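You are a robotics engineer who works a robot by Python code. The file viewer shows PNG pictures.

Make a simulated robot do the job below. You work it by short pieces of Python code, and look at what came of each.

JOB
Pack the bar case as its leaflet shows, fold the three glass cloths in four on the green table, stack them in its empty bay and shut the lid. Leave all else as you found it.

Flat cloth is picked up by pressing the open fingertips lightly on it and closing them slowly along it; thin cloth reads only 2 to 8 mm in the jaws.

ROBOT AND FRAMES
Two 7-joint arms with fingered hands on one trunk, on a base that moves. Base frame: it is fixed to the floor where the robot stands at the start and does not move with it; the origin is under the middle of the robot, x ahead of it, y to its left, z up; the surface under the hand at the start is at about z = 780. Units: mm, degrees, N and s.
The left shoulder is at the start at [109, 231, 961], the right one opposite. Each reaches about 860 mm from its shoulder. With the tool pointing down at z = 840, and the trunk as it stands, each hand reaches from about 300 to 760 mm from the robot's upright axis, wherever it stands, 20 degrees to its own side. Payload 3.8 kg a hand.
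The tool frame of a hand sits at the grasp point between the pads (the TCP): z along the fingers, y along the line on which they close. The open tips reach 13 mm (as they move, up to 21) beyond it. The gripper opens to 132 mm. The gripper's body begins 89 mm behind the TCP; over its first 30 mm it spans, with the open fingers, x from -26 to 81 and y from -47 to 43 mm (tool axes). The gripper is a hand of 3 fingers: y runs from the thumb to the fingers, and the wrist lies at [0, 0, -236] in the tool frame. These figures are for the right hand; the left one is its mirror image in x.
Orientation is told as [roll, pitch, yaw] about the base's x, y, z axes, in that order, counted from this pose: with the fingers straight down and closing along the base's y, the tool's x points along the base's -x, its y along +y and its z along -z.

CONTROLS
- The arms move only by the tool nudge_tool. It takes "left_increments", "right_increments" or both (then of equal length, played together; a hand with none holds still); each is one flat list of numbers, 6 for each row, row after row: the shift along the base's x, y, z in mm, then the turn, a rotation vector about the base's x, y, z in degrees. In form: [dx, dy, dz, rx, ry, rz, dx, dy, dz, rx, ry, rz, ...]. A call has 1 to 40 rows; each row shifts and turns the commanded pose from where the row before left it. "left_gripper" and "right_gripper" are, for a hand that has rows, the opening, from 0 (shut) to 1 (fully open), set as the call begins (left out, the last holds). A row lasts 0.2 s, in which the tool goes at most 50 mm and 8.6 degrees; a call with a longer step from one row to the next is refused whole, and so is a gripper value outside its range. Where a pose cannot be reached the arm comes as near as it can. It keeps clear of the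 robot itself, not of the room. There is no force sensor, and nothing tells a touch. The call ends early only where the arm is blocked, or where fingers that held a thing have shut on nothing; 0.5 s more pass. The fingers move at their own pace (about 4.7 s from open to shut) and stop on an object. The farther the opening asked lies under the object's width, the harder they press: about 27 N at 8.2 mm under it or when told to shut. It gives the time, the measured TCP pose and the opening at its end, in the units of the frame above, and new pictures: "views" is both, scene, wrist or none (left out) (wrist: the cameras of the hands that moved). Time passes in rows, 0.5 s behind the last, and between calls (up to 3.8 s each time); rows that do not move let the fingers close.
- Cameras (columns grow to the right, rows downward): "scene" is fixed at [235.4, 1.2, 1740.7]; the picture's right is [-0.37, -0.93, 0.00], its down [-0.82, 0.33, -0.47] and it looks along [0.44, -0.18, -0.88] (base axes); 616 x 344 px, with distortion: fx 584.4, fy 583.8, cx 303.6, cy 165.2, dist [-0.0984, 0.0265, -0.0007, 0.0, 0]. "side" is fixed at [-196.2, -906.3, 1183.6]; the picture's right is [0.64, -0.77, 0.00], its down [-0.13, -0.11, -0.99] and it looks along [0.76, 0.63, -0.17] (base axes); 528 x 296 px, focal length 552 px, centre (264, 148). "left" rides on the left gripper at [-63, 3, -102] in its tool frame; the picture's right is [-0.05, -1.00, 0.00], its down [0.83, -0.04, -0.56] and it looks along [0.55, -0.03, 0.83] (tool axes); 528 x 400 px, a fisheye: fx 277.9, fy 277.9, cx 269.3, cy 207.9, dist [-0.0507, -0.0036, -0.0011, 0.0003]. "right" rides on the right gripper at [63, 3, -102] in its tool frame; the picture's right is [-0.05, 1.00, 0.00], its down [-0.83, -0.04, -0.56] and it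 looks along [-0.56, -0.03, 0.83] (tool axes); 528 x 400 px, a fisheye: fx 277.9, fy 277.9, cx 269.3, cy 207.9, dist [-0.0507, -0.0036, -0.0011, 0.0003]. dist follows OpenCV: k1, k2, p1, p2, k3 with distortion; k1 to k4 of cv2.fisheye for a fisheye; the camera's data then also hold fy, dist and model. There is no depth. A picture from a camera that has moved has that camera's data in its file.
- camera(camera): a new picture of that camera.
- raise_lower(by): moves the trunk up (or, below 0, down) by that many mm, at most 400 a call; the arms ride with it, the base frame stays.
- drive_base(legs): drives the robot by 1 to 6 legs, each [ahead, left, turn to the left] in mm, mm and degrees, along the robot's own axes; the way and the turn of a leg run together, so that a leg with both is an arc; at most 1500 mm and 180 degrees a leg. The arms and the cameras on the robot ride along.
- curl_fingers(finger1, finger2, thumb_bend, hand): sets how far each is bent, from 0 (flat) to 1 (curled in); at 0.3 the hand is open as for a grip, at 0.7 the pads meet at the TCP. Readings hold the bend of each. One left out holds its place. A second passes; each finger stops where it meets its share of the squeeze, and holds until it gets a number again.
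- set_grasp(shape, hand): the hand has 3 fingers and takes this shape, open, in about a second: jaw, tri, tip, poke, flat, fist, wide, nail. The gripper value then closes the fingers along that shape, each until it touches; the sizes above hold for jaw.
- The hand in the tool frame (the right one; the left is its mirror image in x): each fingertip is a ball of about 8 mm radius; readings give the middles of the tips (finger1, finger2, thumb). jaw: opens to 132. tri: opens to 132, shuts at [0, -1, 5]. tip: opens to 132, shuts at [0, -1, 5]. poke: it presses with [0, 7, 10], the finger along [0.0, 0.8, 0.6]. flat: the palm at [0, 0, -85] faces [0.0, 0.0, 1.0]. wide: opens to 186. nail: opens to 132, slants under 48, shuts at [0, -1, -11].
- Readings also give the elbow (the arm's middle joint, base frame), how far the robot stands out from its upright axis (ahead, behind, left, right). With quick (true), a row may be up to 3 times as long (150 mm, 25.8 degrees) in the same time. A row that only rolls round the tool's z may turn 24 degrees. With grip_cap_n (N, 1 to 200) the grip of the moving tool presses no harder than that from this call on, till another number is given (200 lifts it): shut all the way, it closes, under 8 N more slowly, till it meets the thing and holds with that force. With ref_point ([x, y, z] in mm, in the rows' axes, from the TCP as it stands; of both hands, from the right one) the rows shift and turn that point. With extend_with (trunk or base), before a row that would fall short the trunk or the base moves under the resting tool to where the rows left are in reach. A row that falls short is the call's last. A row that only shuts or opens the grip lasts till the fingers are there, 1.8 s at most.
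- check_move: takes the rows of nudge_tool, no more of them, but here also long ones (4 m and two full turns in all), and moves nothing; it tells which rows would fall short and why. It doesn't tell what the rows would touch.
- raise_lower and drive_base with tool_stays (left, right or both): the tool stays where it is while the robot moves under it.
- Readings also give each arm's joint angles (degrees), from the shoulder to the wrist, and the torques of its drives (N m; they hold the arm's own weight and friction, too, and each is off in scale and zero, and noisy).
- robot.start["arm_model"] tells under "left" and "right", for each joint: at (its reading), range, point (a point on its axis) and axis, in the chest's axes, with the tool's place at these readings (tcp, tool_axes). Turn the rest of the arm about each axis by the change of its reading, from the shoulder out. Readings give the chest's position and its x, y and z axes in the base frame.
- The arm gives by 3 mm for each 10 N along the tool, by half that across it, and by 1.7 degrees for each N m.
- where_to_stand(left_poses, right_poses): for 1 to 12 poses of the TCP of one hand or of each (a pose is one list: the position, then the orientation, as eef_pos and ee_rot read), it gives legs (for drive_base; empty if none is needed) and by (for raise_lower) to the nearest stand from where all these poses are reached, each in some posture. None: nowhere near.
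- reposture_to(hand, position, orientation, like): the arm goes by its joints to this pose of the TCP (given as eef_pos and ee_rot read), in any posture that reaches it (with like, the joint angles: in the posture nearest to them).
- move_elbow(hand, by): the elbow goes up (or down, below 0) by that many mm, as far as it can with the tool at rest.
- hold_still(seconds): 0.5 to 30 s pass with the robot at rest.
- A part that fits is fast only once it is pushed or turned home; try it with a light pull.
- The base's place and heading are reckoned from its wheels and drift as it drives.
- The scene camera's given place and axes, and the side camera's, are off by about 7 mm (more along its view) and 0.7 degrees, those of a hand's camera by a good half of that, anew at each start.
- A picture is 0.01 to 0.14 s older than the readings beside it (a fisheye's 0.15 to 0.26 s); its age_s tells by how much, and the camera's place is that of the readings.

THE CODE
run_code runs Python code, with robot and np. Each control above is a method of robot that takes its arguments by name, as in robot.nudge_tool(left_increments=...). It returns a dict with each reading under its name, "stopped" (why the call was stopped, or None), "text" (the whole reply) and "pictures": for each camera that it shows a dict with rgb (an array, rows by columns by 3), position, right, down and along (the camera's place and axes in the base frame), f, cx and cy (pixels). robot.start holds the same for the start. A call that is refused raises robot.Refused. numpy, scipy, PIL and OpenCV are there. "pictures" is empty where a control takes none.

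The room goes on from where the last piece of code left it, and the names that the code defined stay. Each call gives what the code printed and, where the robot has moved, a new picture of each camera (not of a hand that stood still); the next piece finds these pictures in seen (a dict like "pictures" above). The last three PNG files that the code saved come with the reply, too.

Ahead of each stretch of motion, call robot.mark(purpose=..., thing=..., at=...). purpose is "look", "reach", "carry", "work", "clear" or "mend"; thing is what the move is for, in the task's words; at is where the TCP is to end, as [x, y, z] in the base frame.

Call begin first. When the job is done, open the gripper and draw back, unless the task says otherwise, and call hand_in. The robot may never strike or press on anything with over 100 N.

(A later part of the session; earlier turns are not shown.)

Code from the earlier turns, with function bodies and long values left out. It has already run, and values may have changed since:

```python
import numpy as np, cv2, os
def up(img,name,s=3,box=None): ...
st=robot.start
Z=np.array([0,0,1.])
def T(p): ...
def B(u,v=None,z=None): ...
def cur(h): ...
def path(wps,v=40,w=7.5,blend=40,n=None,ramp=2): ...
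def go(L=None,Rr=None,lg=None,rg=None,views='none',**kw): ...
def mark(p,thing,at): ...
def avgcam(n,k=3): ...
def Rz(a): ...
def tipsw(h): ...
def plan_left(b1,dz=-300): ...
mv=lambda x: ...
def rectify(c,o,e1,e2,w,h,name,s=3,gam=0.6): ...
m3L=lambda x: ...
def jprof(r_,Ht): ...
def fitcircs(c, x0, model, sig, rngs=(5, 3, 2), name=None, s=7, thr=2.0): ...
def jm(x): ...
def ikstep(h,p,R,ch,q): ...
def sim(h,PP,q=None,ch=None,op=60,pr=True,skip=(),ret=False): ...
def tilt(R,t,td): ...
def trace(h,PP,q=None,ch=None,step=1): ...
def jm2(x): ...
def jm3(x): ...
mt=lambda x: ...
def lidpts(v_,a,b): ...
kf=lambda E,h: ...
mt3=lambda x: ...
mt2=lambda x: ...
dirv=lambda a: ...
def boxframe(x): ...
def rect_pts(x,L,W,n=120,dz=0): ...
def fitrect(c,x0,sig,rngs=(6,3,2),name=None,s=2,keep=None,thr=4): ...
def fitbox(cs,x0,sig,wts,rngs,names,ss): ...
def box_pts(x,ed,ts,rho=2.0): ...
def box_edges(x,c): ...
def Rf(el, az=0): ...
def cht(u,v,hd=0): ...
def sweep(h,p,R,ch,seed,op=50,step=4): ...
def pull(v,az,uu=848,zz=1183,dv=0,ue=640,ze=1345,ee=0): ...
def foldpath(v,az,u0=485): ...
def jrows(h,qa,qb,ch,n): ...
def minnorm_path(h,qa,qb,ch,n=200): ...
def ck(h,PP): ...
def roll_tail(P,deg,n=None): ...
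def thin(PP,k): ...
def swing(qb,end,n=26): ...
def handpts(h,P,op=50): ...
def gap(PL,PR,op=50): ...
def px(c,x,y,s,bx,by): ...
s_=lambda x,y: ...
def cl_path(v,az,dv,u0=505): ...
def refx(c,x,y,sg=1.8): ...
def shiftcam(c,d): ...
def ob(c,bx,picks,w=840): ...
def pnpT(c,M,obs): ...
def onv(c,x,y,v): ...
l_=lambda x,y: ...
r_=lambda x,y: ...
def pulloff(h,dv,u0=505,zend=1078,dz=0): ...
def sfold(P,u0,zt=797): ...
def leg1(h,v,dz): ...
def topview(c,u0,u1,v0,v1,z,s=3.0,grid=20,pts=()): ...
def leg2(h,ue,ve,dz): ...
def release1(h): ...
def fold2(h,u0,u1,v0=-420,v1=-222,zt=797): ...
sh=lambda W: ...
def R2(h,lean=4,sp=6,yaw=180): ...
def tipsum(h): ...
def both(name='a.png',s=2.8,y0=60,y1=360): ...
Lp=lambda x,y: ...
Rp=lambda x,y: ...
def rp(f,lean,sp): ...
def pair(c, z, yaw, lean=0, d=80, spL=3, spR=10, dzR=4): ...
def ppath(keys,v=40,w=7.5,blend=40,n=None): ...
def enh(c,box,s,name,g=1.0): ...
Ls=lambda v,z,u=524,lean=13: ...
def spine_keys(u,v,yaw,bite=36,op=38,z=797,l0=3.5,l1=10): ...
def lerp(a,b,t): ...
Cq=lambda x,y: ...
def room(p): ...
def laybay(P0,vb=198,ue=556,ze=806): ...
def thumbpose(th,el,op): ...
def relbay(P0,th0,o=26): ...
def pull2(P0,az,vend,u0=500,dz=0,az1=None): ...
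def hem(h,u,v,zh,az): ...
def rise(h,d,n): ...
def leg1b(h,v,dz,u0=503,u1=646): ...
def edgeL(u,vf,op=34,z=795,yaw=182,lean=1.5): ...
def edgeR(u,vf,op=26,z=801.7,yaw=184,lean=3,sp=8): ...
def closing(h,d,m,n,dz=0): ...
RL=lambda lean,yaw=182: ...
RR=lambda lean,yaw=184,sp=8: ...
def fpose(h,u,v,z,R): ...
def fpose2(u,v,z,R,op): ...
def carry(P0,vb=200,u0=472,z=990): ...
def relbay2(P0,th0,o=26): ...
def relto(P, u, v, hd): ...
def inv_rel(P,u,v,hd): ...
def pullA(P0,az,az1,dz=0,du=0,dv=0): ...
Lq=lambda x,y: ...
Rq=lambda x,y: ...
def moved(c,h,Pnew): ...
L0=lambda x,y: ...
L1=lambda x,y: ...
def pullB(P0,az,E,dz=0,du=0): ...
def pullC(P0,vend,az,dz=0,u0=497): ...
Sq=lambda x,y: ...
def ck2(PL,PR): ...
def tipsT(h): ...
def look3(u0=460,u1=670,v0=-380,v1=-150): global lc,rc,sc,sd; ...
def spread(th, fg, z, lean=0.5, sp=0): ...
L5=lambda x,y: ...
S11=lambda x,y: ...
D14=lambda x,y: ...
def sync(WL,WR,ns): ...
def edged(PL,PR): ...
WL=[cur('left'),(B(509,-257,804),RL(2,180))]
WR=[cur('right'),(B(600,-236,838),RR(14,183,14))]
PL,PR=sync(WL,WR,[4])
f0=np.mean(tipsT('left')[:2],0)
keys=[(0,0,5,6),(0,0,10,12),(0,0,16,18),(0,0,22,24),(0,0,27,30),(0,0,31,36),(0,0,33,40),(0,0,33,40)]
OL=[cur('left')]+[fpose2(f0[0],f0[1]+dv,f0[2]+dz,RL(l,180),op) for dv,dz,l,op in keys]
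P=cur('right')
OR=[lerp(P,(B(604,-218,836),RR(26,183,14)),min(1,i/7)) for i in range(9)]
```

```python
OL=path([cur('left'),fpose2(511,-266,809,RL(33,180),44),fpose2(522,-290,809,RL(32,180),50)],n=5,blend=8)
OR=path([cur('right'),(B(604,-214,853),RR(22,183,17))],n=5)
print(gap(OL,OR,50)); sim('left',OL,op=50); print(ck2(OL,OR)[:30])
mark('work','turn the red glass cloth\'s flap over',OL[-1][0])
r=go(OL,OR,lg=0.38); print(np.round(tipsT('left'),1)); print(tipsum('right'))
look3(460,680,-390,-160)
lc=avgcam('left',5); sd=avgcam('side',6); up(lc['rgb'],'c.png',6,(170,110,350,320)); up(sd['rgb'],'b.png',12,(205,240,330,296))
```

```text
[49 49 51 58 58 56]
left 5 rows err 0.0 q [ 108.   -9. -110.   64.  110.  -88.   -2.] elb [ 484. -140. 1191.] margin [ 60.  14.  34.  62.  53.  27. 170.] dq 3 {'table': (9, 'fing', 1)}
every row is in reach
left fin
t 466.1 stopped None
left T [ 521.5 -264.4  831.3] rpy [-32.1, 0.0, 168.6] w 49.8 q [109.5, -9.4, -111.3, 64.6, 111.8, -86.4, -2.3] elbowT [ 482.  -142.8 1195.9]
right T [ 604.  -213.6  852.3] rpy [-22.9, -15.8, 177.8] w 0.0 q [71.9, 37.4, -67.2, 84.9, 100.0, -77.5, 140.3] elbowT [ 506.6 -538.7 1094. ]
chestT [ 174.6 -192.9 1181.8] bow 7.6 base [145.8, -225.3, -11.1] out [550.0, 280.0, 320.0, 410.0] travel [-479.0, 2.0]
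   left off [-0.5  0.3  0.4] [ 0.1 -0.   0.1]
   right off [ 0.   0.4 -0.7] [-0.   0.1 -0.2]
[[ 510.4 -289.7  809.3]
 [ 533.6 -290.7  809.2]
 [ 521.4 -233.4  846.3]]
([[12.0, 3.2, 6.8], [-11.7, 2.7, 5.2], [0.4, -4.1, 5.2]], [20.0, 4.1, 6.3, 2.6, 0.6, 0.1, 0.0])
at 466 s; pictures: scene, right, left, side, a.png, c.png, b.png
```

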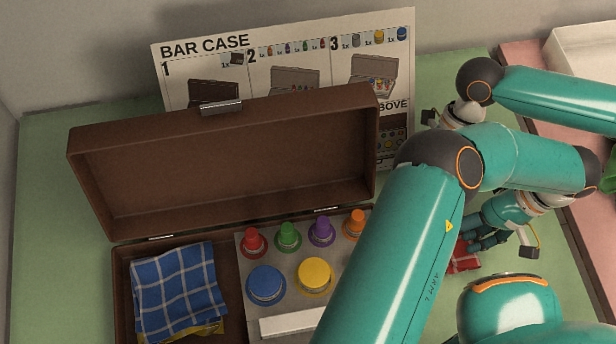

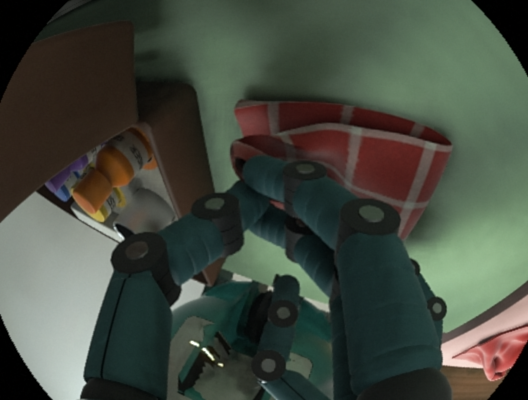

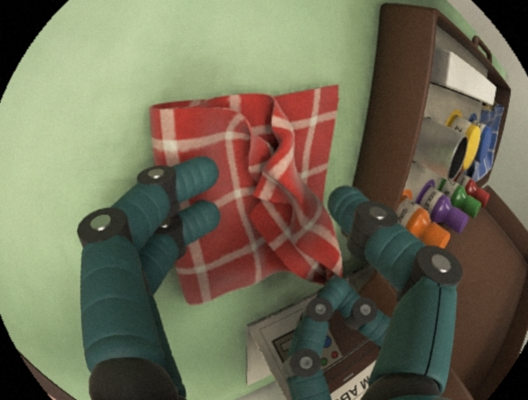

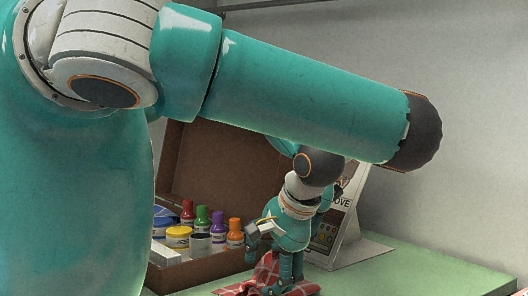

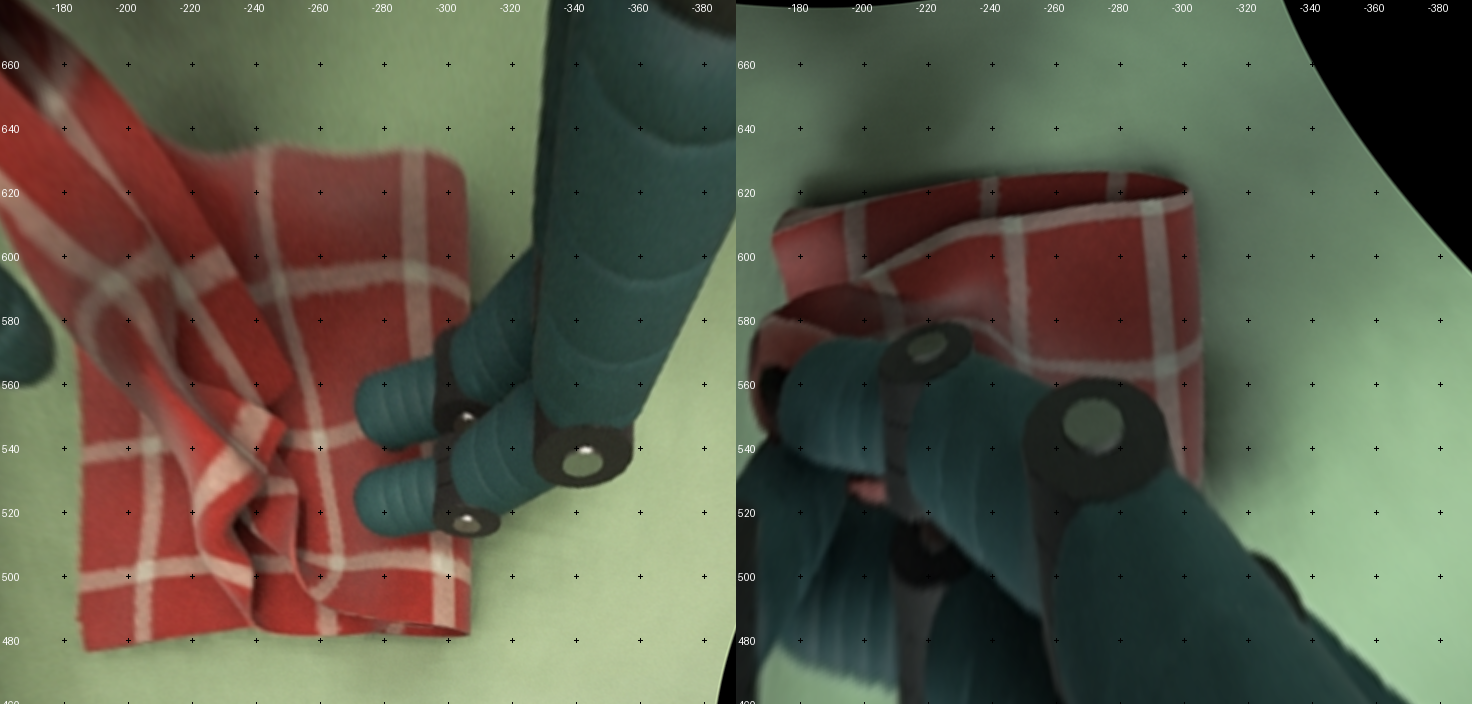

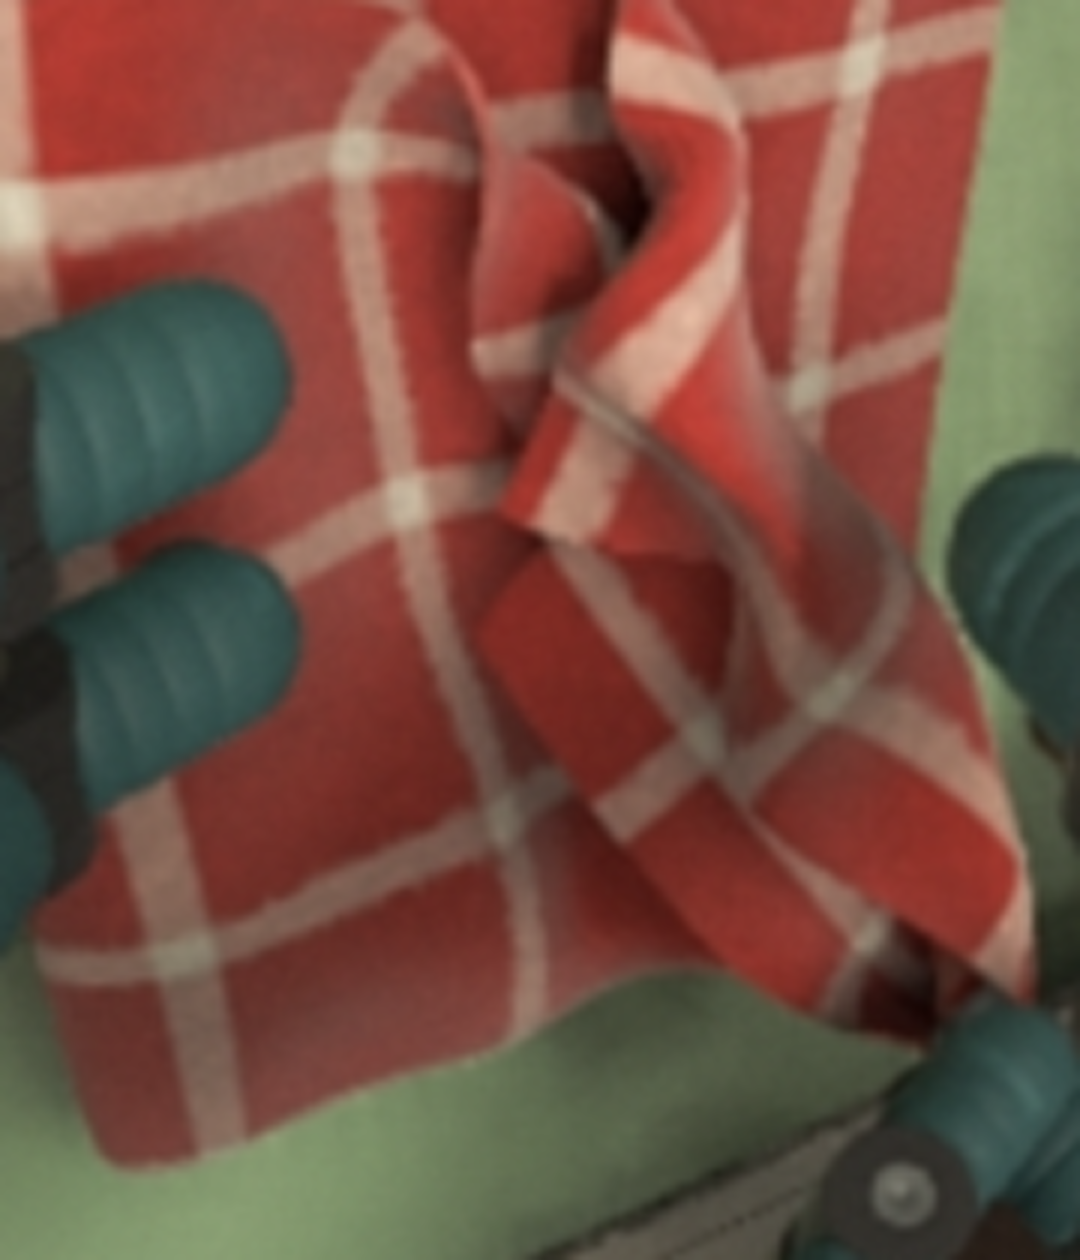

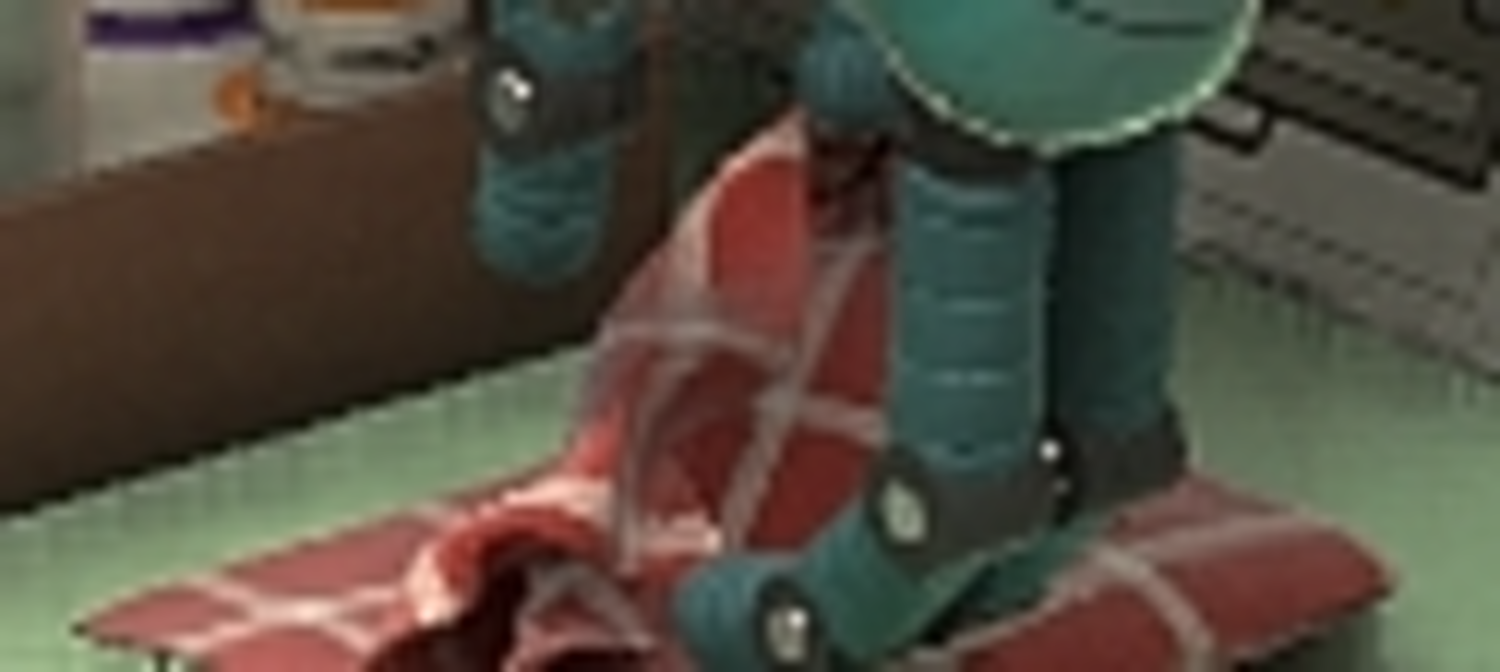

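```python
a,o0,y0=spread((530,-199),(531,-268),793.0,lean=-3.1,sp=1); b,o1,y1=spread((530,-199),(532,-298),793.0,lean=-2.2,sp=1)
print(o0,o1,[T(P[0]+P[1]@np.array([0,-(o/2+9),4.1])).round(1) for P,o in((a,o0),(b,o1))])
P=cur('left')
PL=path([P,(B(527,-245,838),RL(8,181)),(a[0]+Z*14,a[1]),a],n=8,blend=10)
PRt=(B(604,-240,853),RR(14,183,19)); PR=path([cur('right'),PRt],n=6)
print(gap(PL,PR,52),gap([b],[(B(604,-265,853),RR(10,183,19))],o1)); sim('left',PL+[b],op=55); sim('right',PR,op=0); print(ck2(PL,PR)[:30])
print([T(p[0]+p[1]@np.array([0,-34,4.1])).round(0) for p in PL])
```

```text
52.007245996344466 82.02019995940222 [array([ 530. , -199. ,  790.4]), array([ 530. , -199. ,  790.3])]
[56 56 52 38 27 24 33 33 31] [33]
left 9 rows err 0.0 q [ 105.   17. -111.   98.   90.  -49.   12.] elb [ 536.   -6. 1218.] margin [ 59.  16.  35.  42.  53.  31. 159.] dq 8 {'table': (0, 'fing', 8), 'case': (22, 'fing', 8)}
right 6 rows err 0.0 q [ 75.  37. -70.  83. 100. -83. 142.] elb [ 513. -532. 1108.] margin [95. 60. 77. 59. 64. 32. 30.] dq 1 {'lid': (31, 'fing', 1)}
every row is in reach
left fin
[array([ 521., -233.,  846.]), array([ 522., -231.,  845.]), array([ 523., -227.,  844.]), array([ 524., -221.,  842.]), array([ 525., -215.,  840.]), array([ 527., -210.,  835.]), array([ 529., -204.,  818.]), array([ 530., -200.,  802.]), array([ 530., -200.,  790.])]
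at 466 s; pictures: scene, side
```

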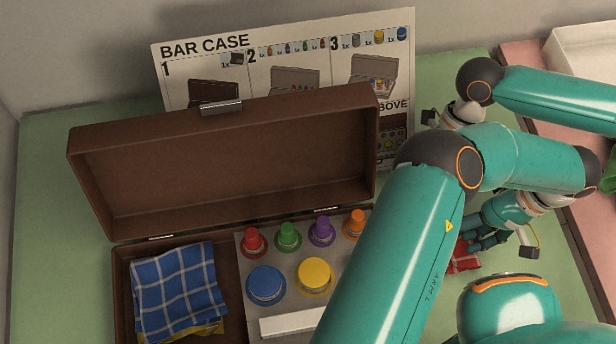

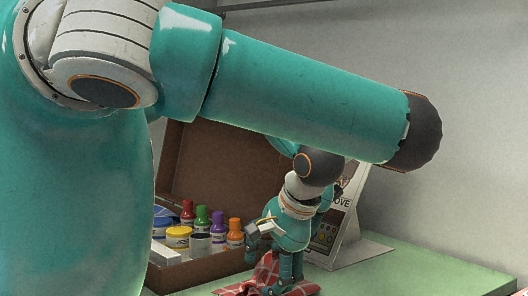

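```python
look3()
print(tipsT('left'),tipsT('right'))
print(len(PL),len(PR),T(PL[0][0]),T(PL[-1][0]),T(PR[0][0]),T(PR[-1][0]))
print(T(a[0]),T(b[0]),o0,o1)
```

```text
[array([ 510.4, -289.7,  809.3]), array([ 533.6, -290.7,  809.2]), array([ 521.4, -233.4,  846.3])] [array([ 613.4, -212.3,  841.8]), array([ 591.4, -216.1,  849.9]), array([ 602.6, -207.9,  849.1])]
9 7 [ 521.5 -264.4  831.3] [ 530.4 -233.8  796.4] [ 604.  -213.6  852.3] [ 604. -240.  853.]
[ 530.4 -233.8  796.4] [ 530.9 -248.8  796.3] 52.007245996344466 82.02019995940222
at 466 s; pictures: a.png, b.png, c.png
```

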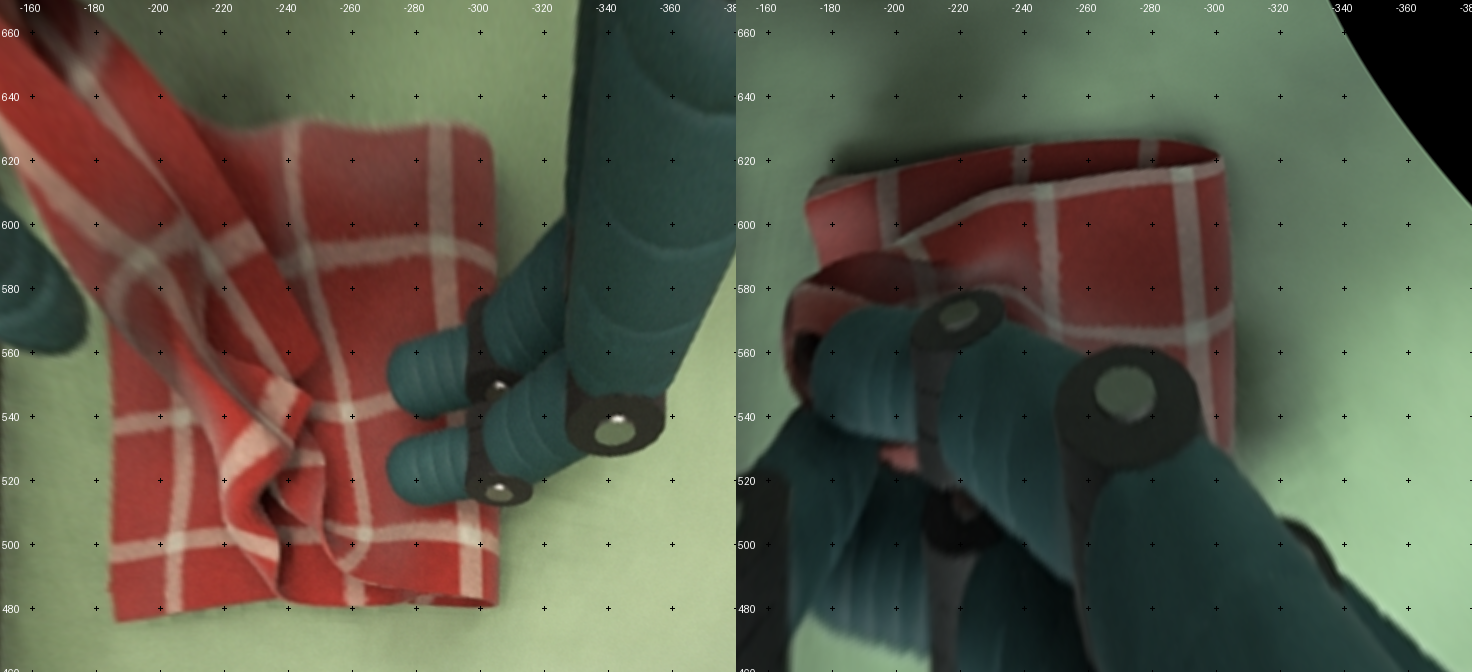

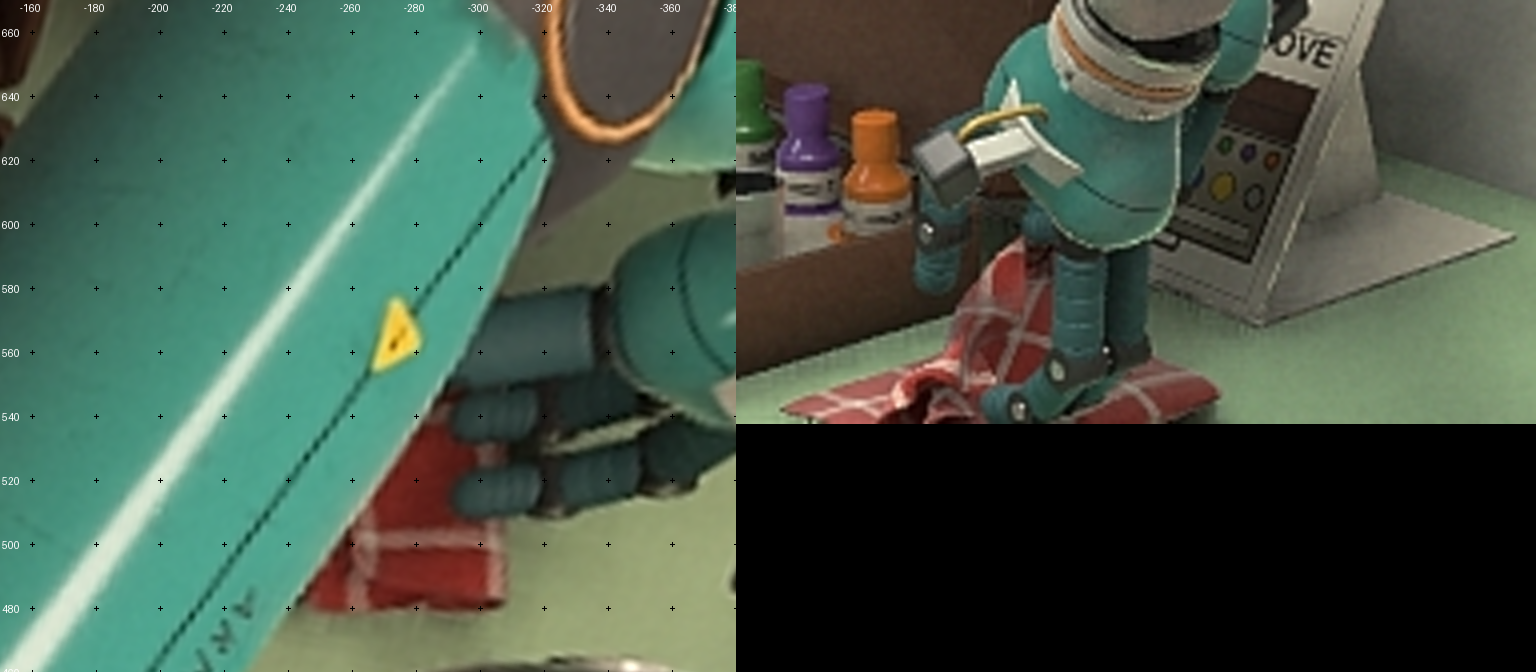

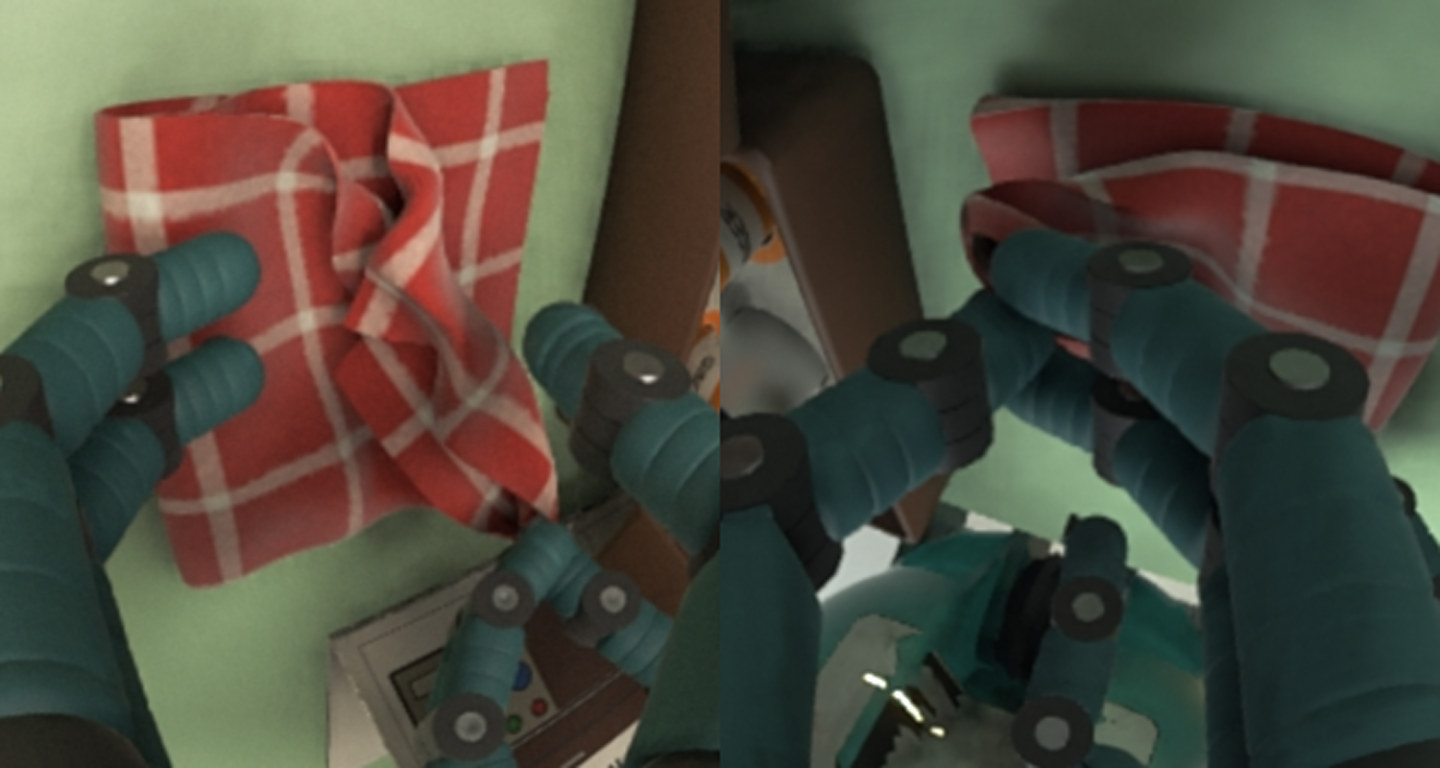

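```python
mark('mend','red cloth',PL[-1][0])
r=go(PL,PR,lg=round(o0/132,3))
print(tipsT('left'),tipsT('right'))
look3()
```

```text
t 468.3 stopped None
left T [ 530.3 -234.2  796.8] rpy [3.1, 1.1, 169.5] w 51.8 q [105.9, 19.0, -113.7, 101.1, 88.9, -45.9, 12.9] elbowT [ 536.8    4.  1229.1]
right T [ 604.6 -240.7  853.6] rpy [-15.0, -18.5, 176.2] w 0.0 q [74.8, 37.3, -69.6, 83.1, 99.7, -83.6, 142.2] elbowT [ 512.5 -532.3 1108.2]
chestT [ 174.1 -193.1 1182. ] bow 7.5 base [145.8, -225.3, -11.1] out [550.0, 280.0, 300.0, 410.0] travel [-479.0, 2.0]
   left off [-0.1 -0.4  0.4] [-0.  -0.1  0.1]
   right off [ 0.6 -0.7  0.6] [ 0.2  0.1 -0.1]
[array([ 519. , -269. ,  793.3]), array([ 543.1, -268.3,  793.6]), array([ 529.7, -199.8,  790.6])] [array([ 613.8, -240.8,  842.8]), array([ 592. , -243.7,  851.9]), array([ 603. , -235.5,  849.7])]
at 468 s; pictures: scene, right, left, side, a.png, b.png, c.png
```

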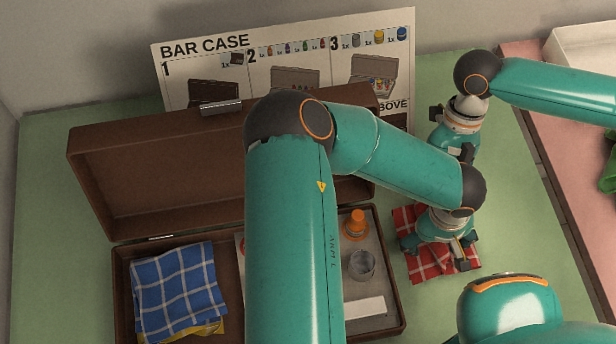

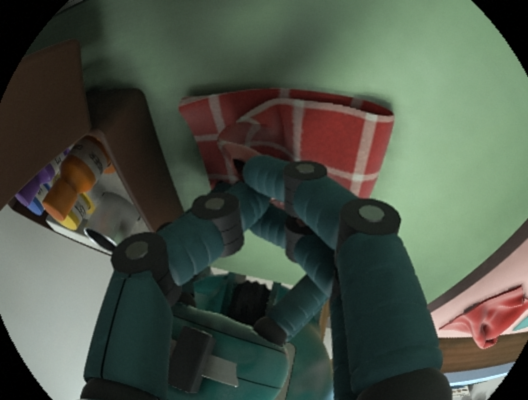

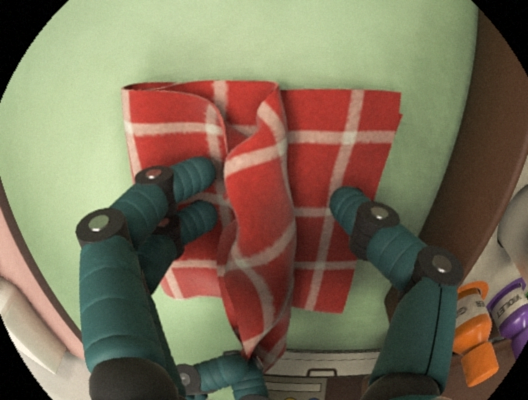

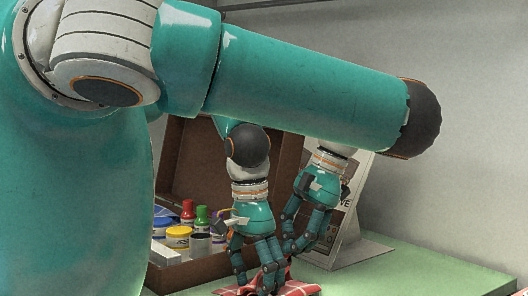

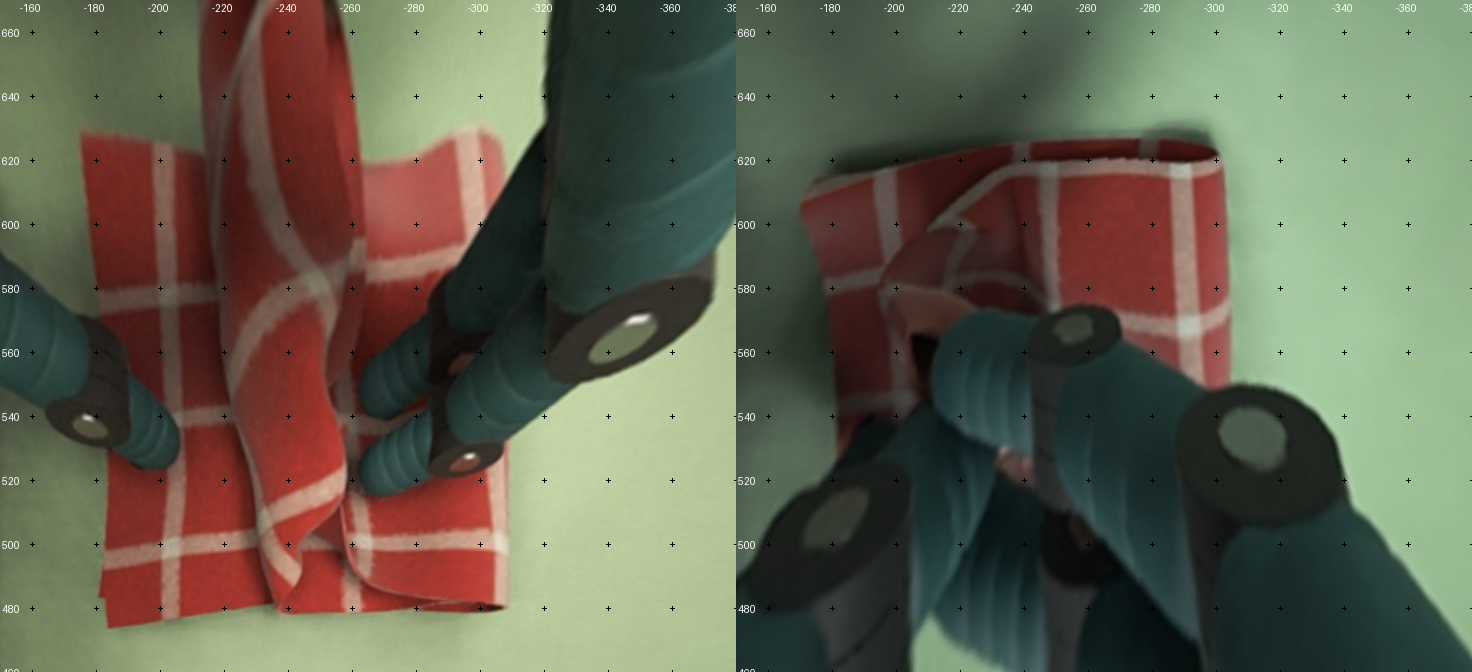

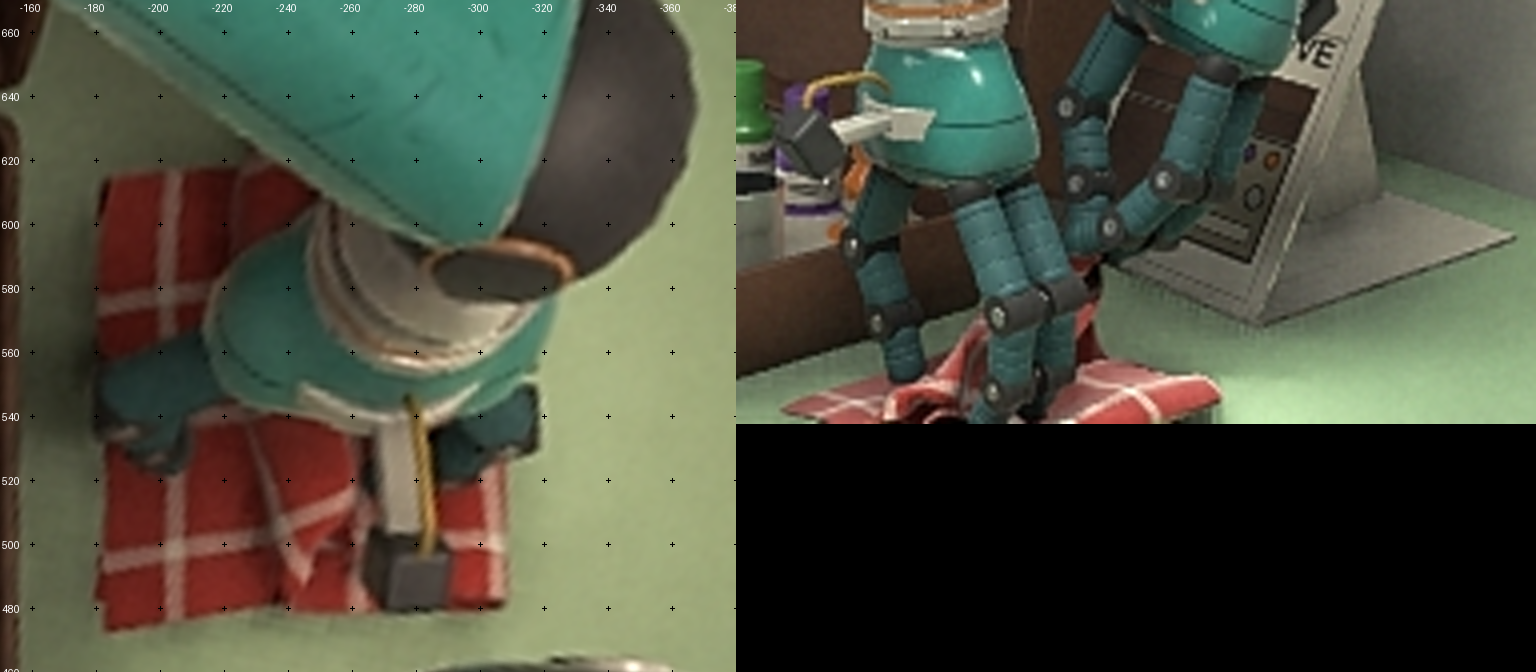

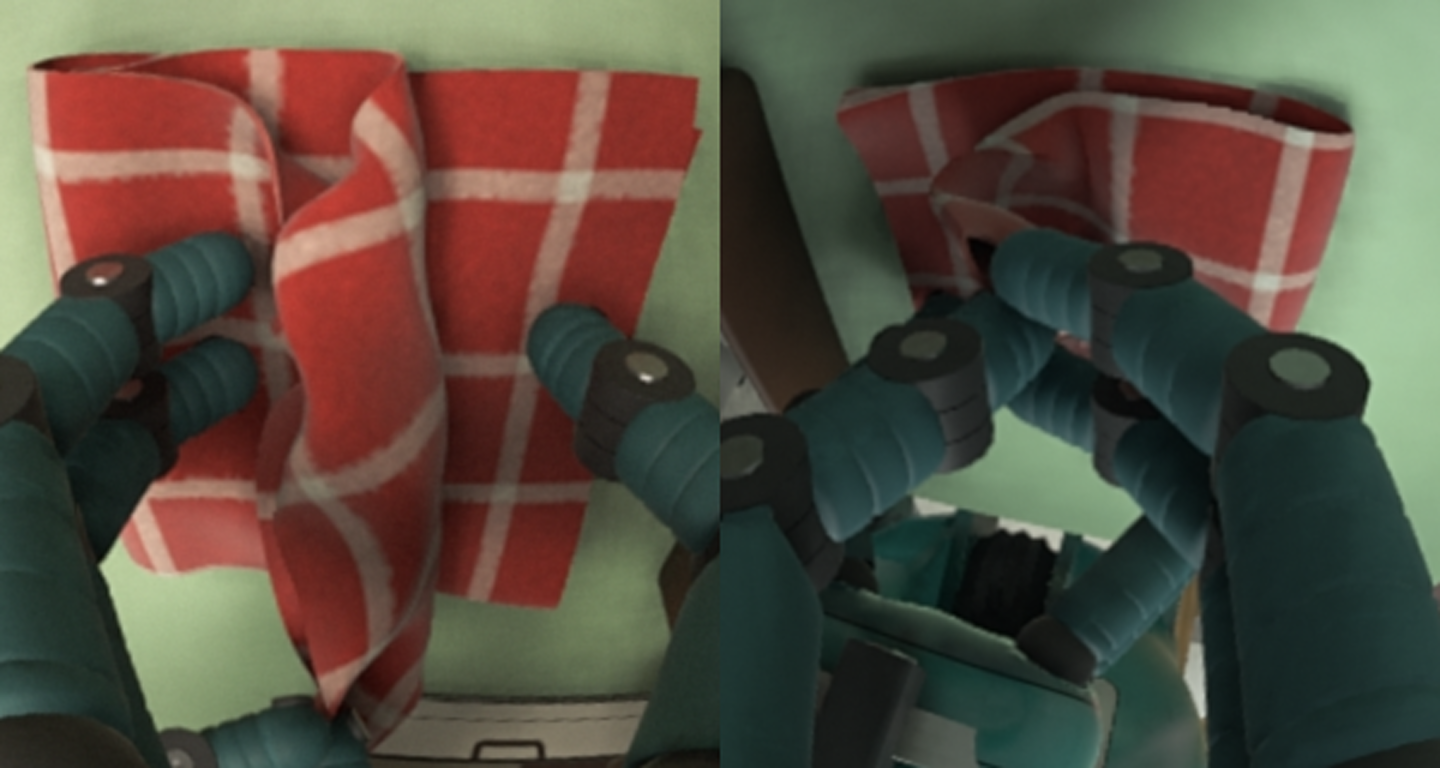

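```python
P0=cur('left'); R0=cur('right')
PL=[P0]+[lerp(a,b,t) for t in (0.2,0.39,0.58,0.77,0.93,1,1)]
PR=path([R0,(B(604,-265,853),RR(10,183,19))],n=7)
print(gap(PL,PR,70))
mark('mend','red cloth',PL[-1][0])
r=go(PL,PR,lg=round(o1/132,3))
print(tipsT('left'),tipsT('right'))
look3()
```

```text
[32 31 31 31 31 31 31 31]
t 470.1 stopped None
left T [ 531.2 -248.4  796.2] rpy [2.3, 1.0, 169.5] w 76.6 q [105.8, 16.6, -112.5, 98.0, 90.8, -47.7, 11.7] elbowT [ 535.3   -9.5 1223. ]
right T [ 603.6 -264.5  852.6] rpy [-10.4, -18.7, 175.1] w 0.0 q [75.6, 38.9, -71.0, 84.4, 98.5, -86.0, 143.3] elbowT [ 511.8 -540.  1113.9]
chestT [ 174.3 -192.9 1181.9] bow 7.6 base [145.8, -225.3, -11.1] out [550.0, 280.0, 310.0, 410.0] travel [-479.0, 2.0]
   left off [ 0.3  0.5 -0.1] [-0.1  0.  -0.2]
   right off [-0.4  0.5 -0.4] [-0.2  0.   0.2]
[array([ 520.1, -291.8,  792.6]), array([ 544.6, -292.6,  793. ]), array([ 530.4, -201.8,  790.9])] [array([ 612.8, -265.3,  841.9]), array([ 591. , -267.6,  851. ]), array([ 602.1, -259.6,  848.3])]
at 470 s; pictures: scene, right, left, side, a.png, b.png, c.png
```

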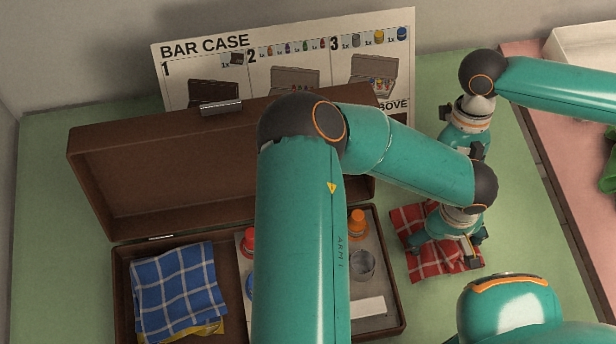

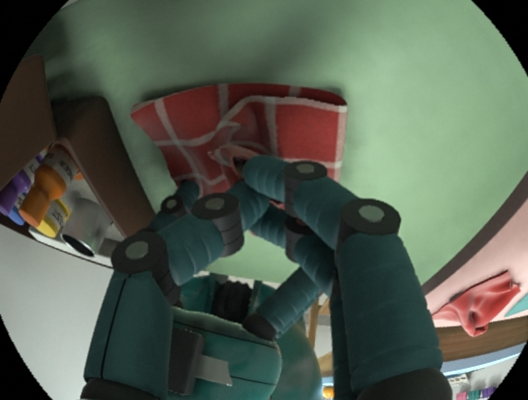

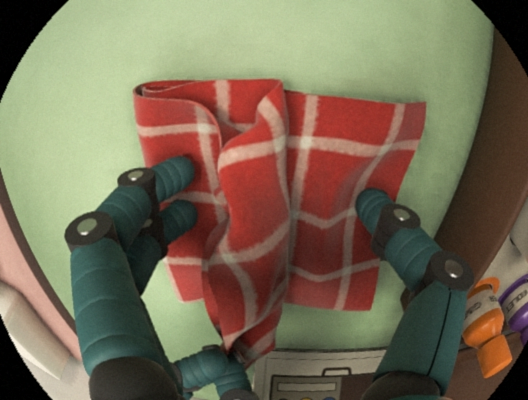

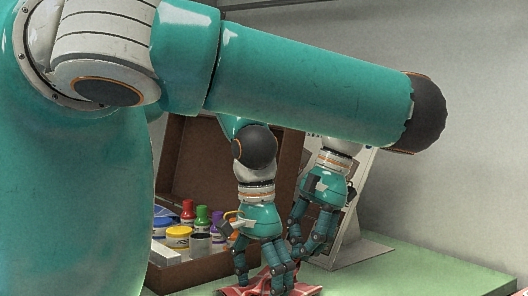

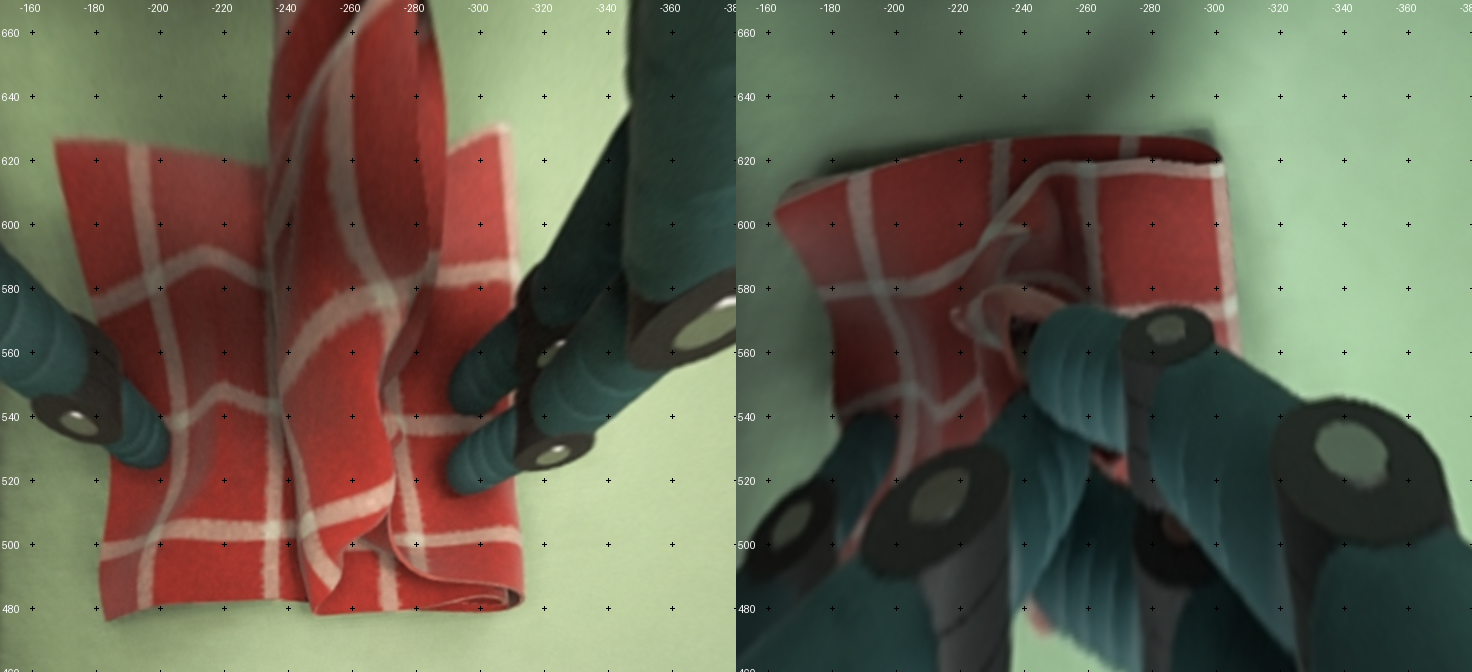

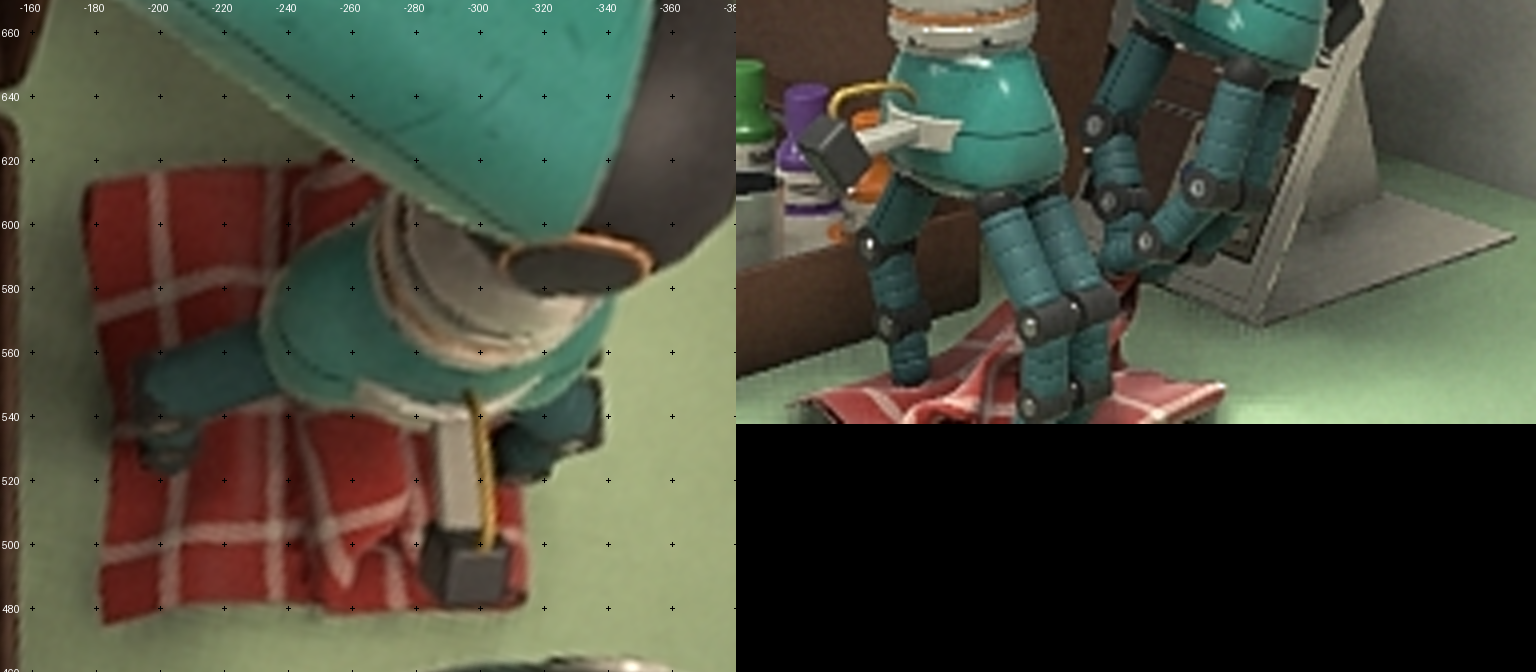

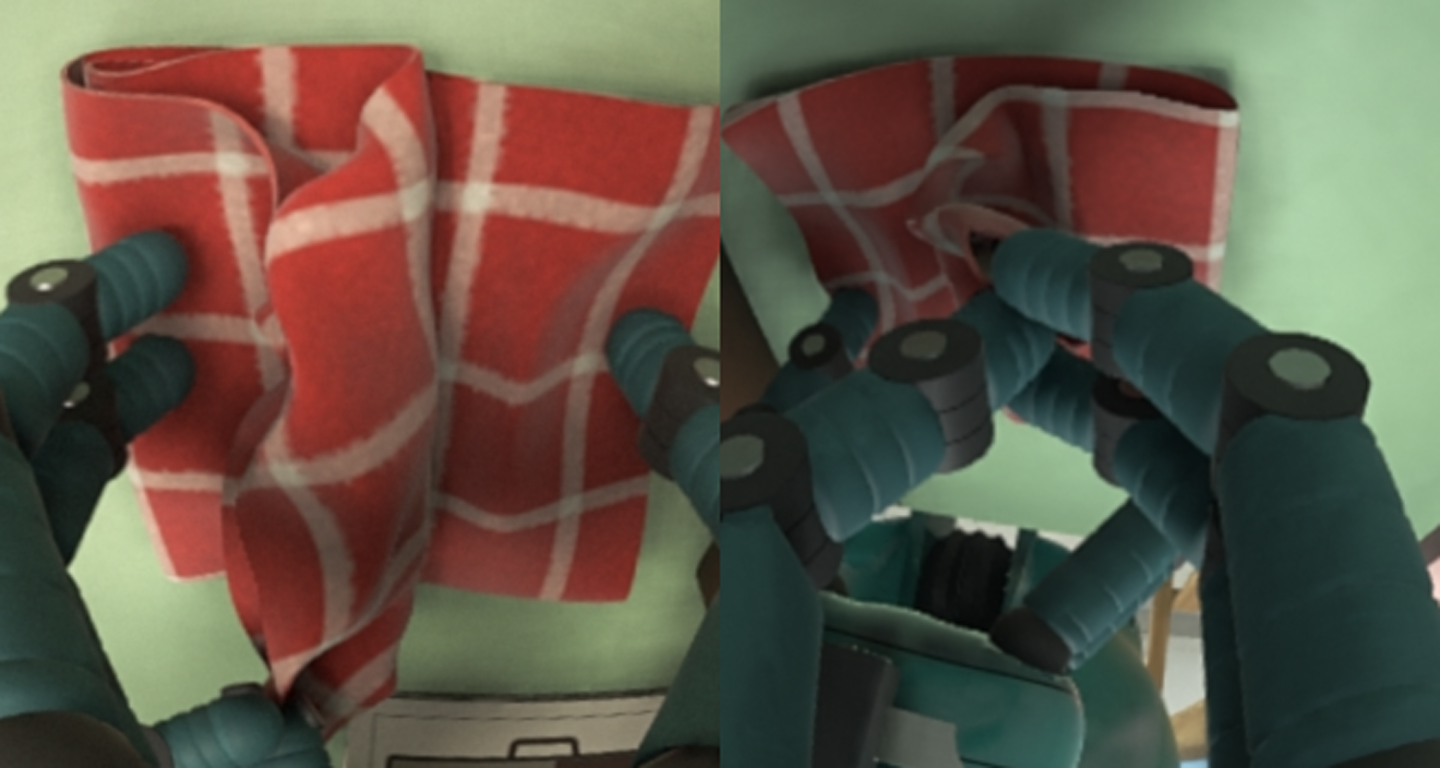

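```python
P0=cur('left'); R0=cur('right'); op=st['left_grip_width']
f=(tipsw('left')[0]+tipsw('left')[1])/2; fl=P0[1].T@(f-P0[0]); print(T(f),fl,op)
def about(P0,f,ang,dz=0):
    R=tilt(P0[1],ang,90); return (f+Z*dz-R@(P0[1].T@(f-P0[0])),R)
PL=[P0]+[about(P0,f,a_,dz) for a_,dz in((4,0),(11,0),(18,0),(25,0),(29,0),(30,0))]
PR=[R0]*2+path([R0,(B(606,-225,849),RR(24,183,19)),(B(608,-187,817),RR(36,183,19))],n=9,blend=30)
sim('left',PL,op=77); sim('right',PR,op=0); print(gap(PL,PR,77)); print(ck2(PL,PR))
for P in PL: print(T(P[0]+P[1]@np.array([0,-46.5,4])))
```

```text
[ 532.4 -292.2  792.8] [ 0.4 43.7  5.1] 76.6
left 6 rows err 0.0 q [ 109.   -5. -112.   70.  109.  -80.    0.] elb [ 494. -124. 1199.] margin [ 61.  18.  35.  49.  55.  35. 162.] dq 8 {'table': (2, 'fing', 6)}
right 11 rows err 0.0 q [ 64.  33. -63.  75. 105. -73. 124.] elb [ 490. -529. 1047.] margin [94. 56. 76. 60. 59. 29. 29.] dq 4 {'table': (16, 'fing', 11), 'case': (20, 'fing', 11), 'lid': (15, 'fing', 11), 'leaf': (14, 'cam', 11)}
[32 31 30 29 35 35 40 47 46 47 49 50]
every row is in reach
left fingertips at the last pose, as now bent (base frame): [[452.0, -389.0, 792.0], [476.0, -394.0, 793.0], [478.0, -315.0, 834.0]]
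right fingertips at the last pose, as now bent (base frame): [[568.0, -303.0, 808.0], [545.0, -304.0, 815.0], [558.0, -298.0, 816.0]]
[ 530.5 -202.1  790.3]
[ 530.5 -202.1  796.6]
[ 530.5 -203.3  807.6]
[ 530.5 -205.7  818.3]
[ 530.5 -209.5  828.6]
[ 530.5 -212.2  834.3]
[ 530.5 -212.9  835.7]
at 470 s; pictures: scene, side
```

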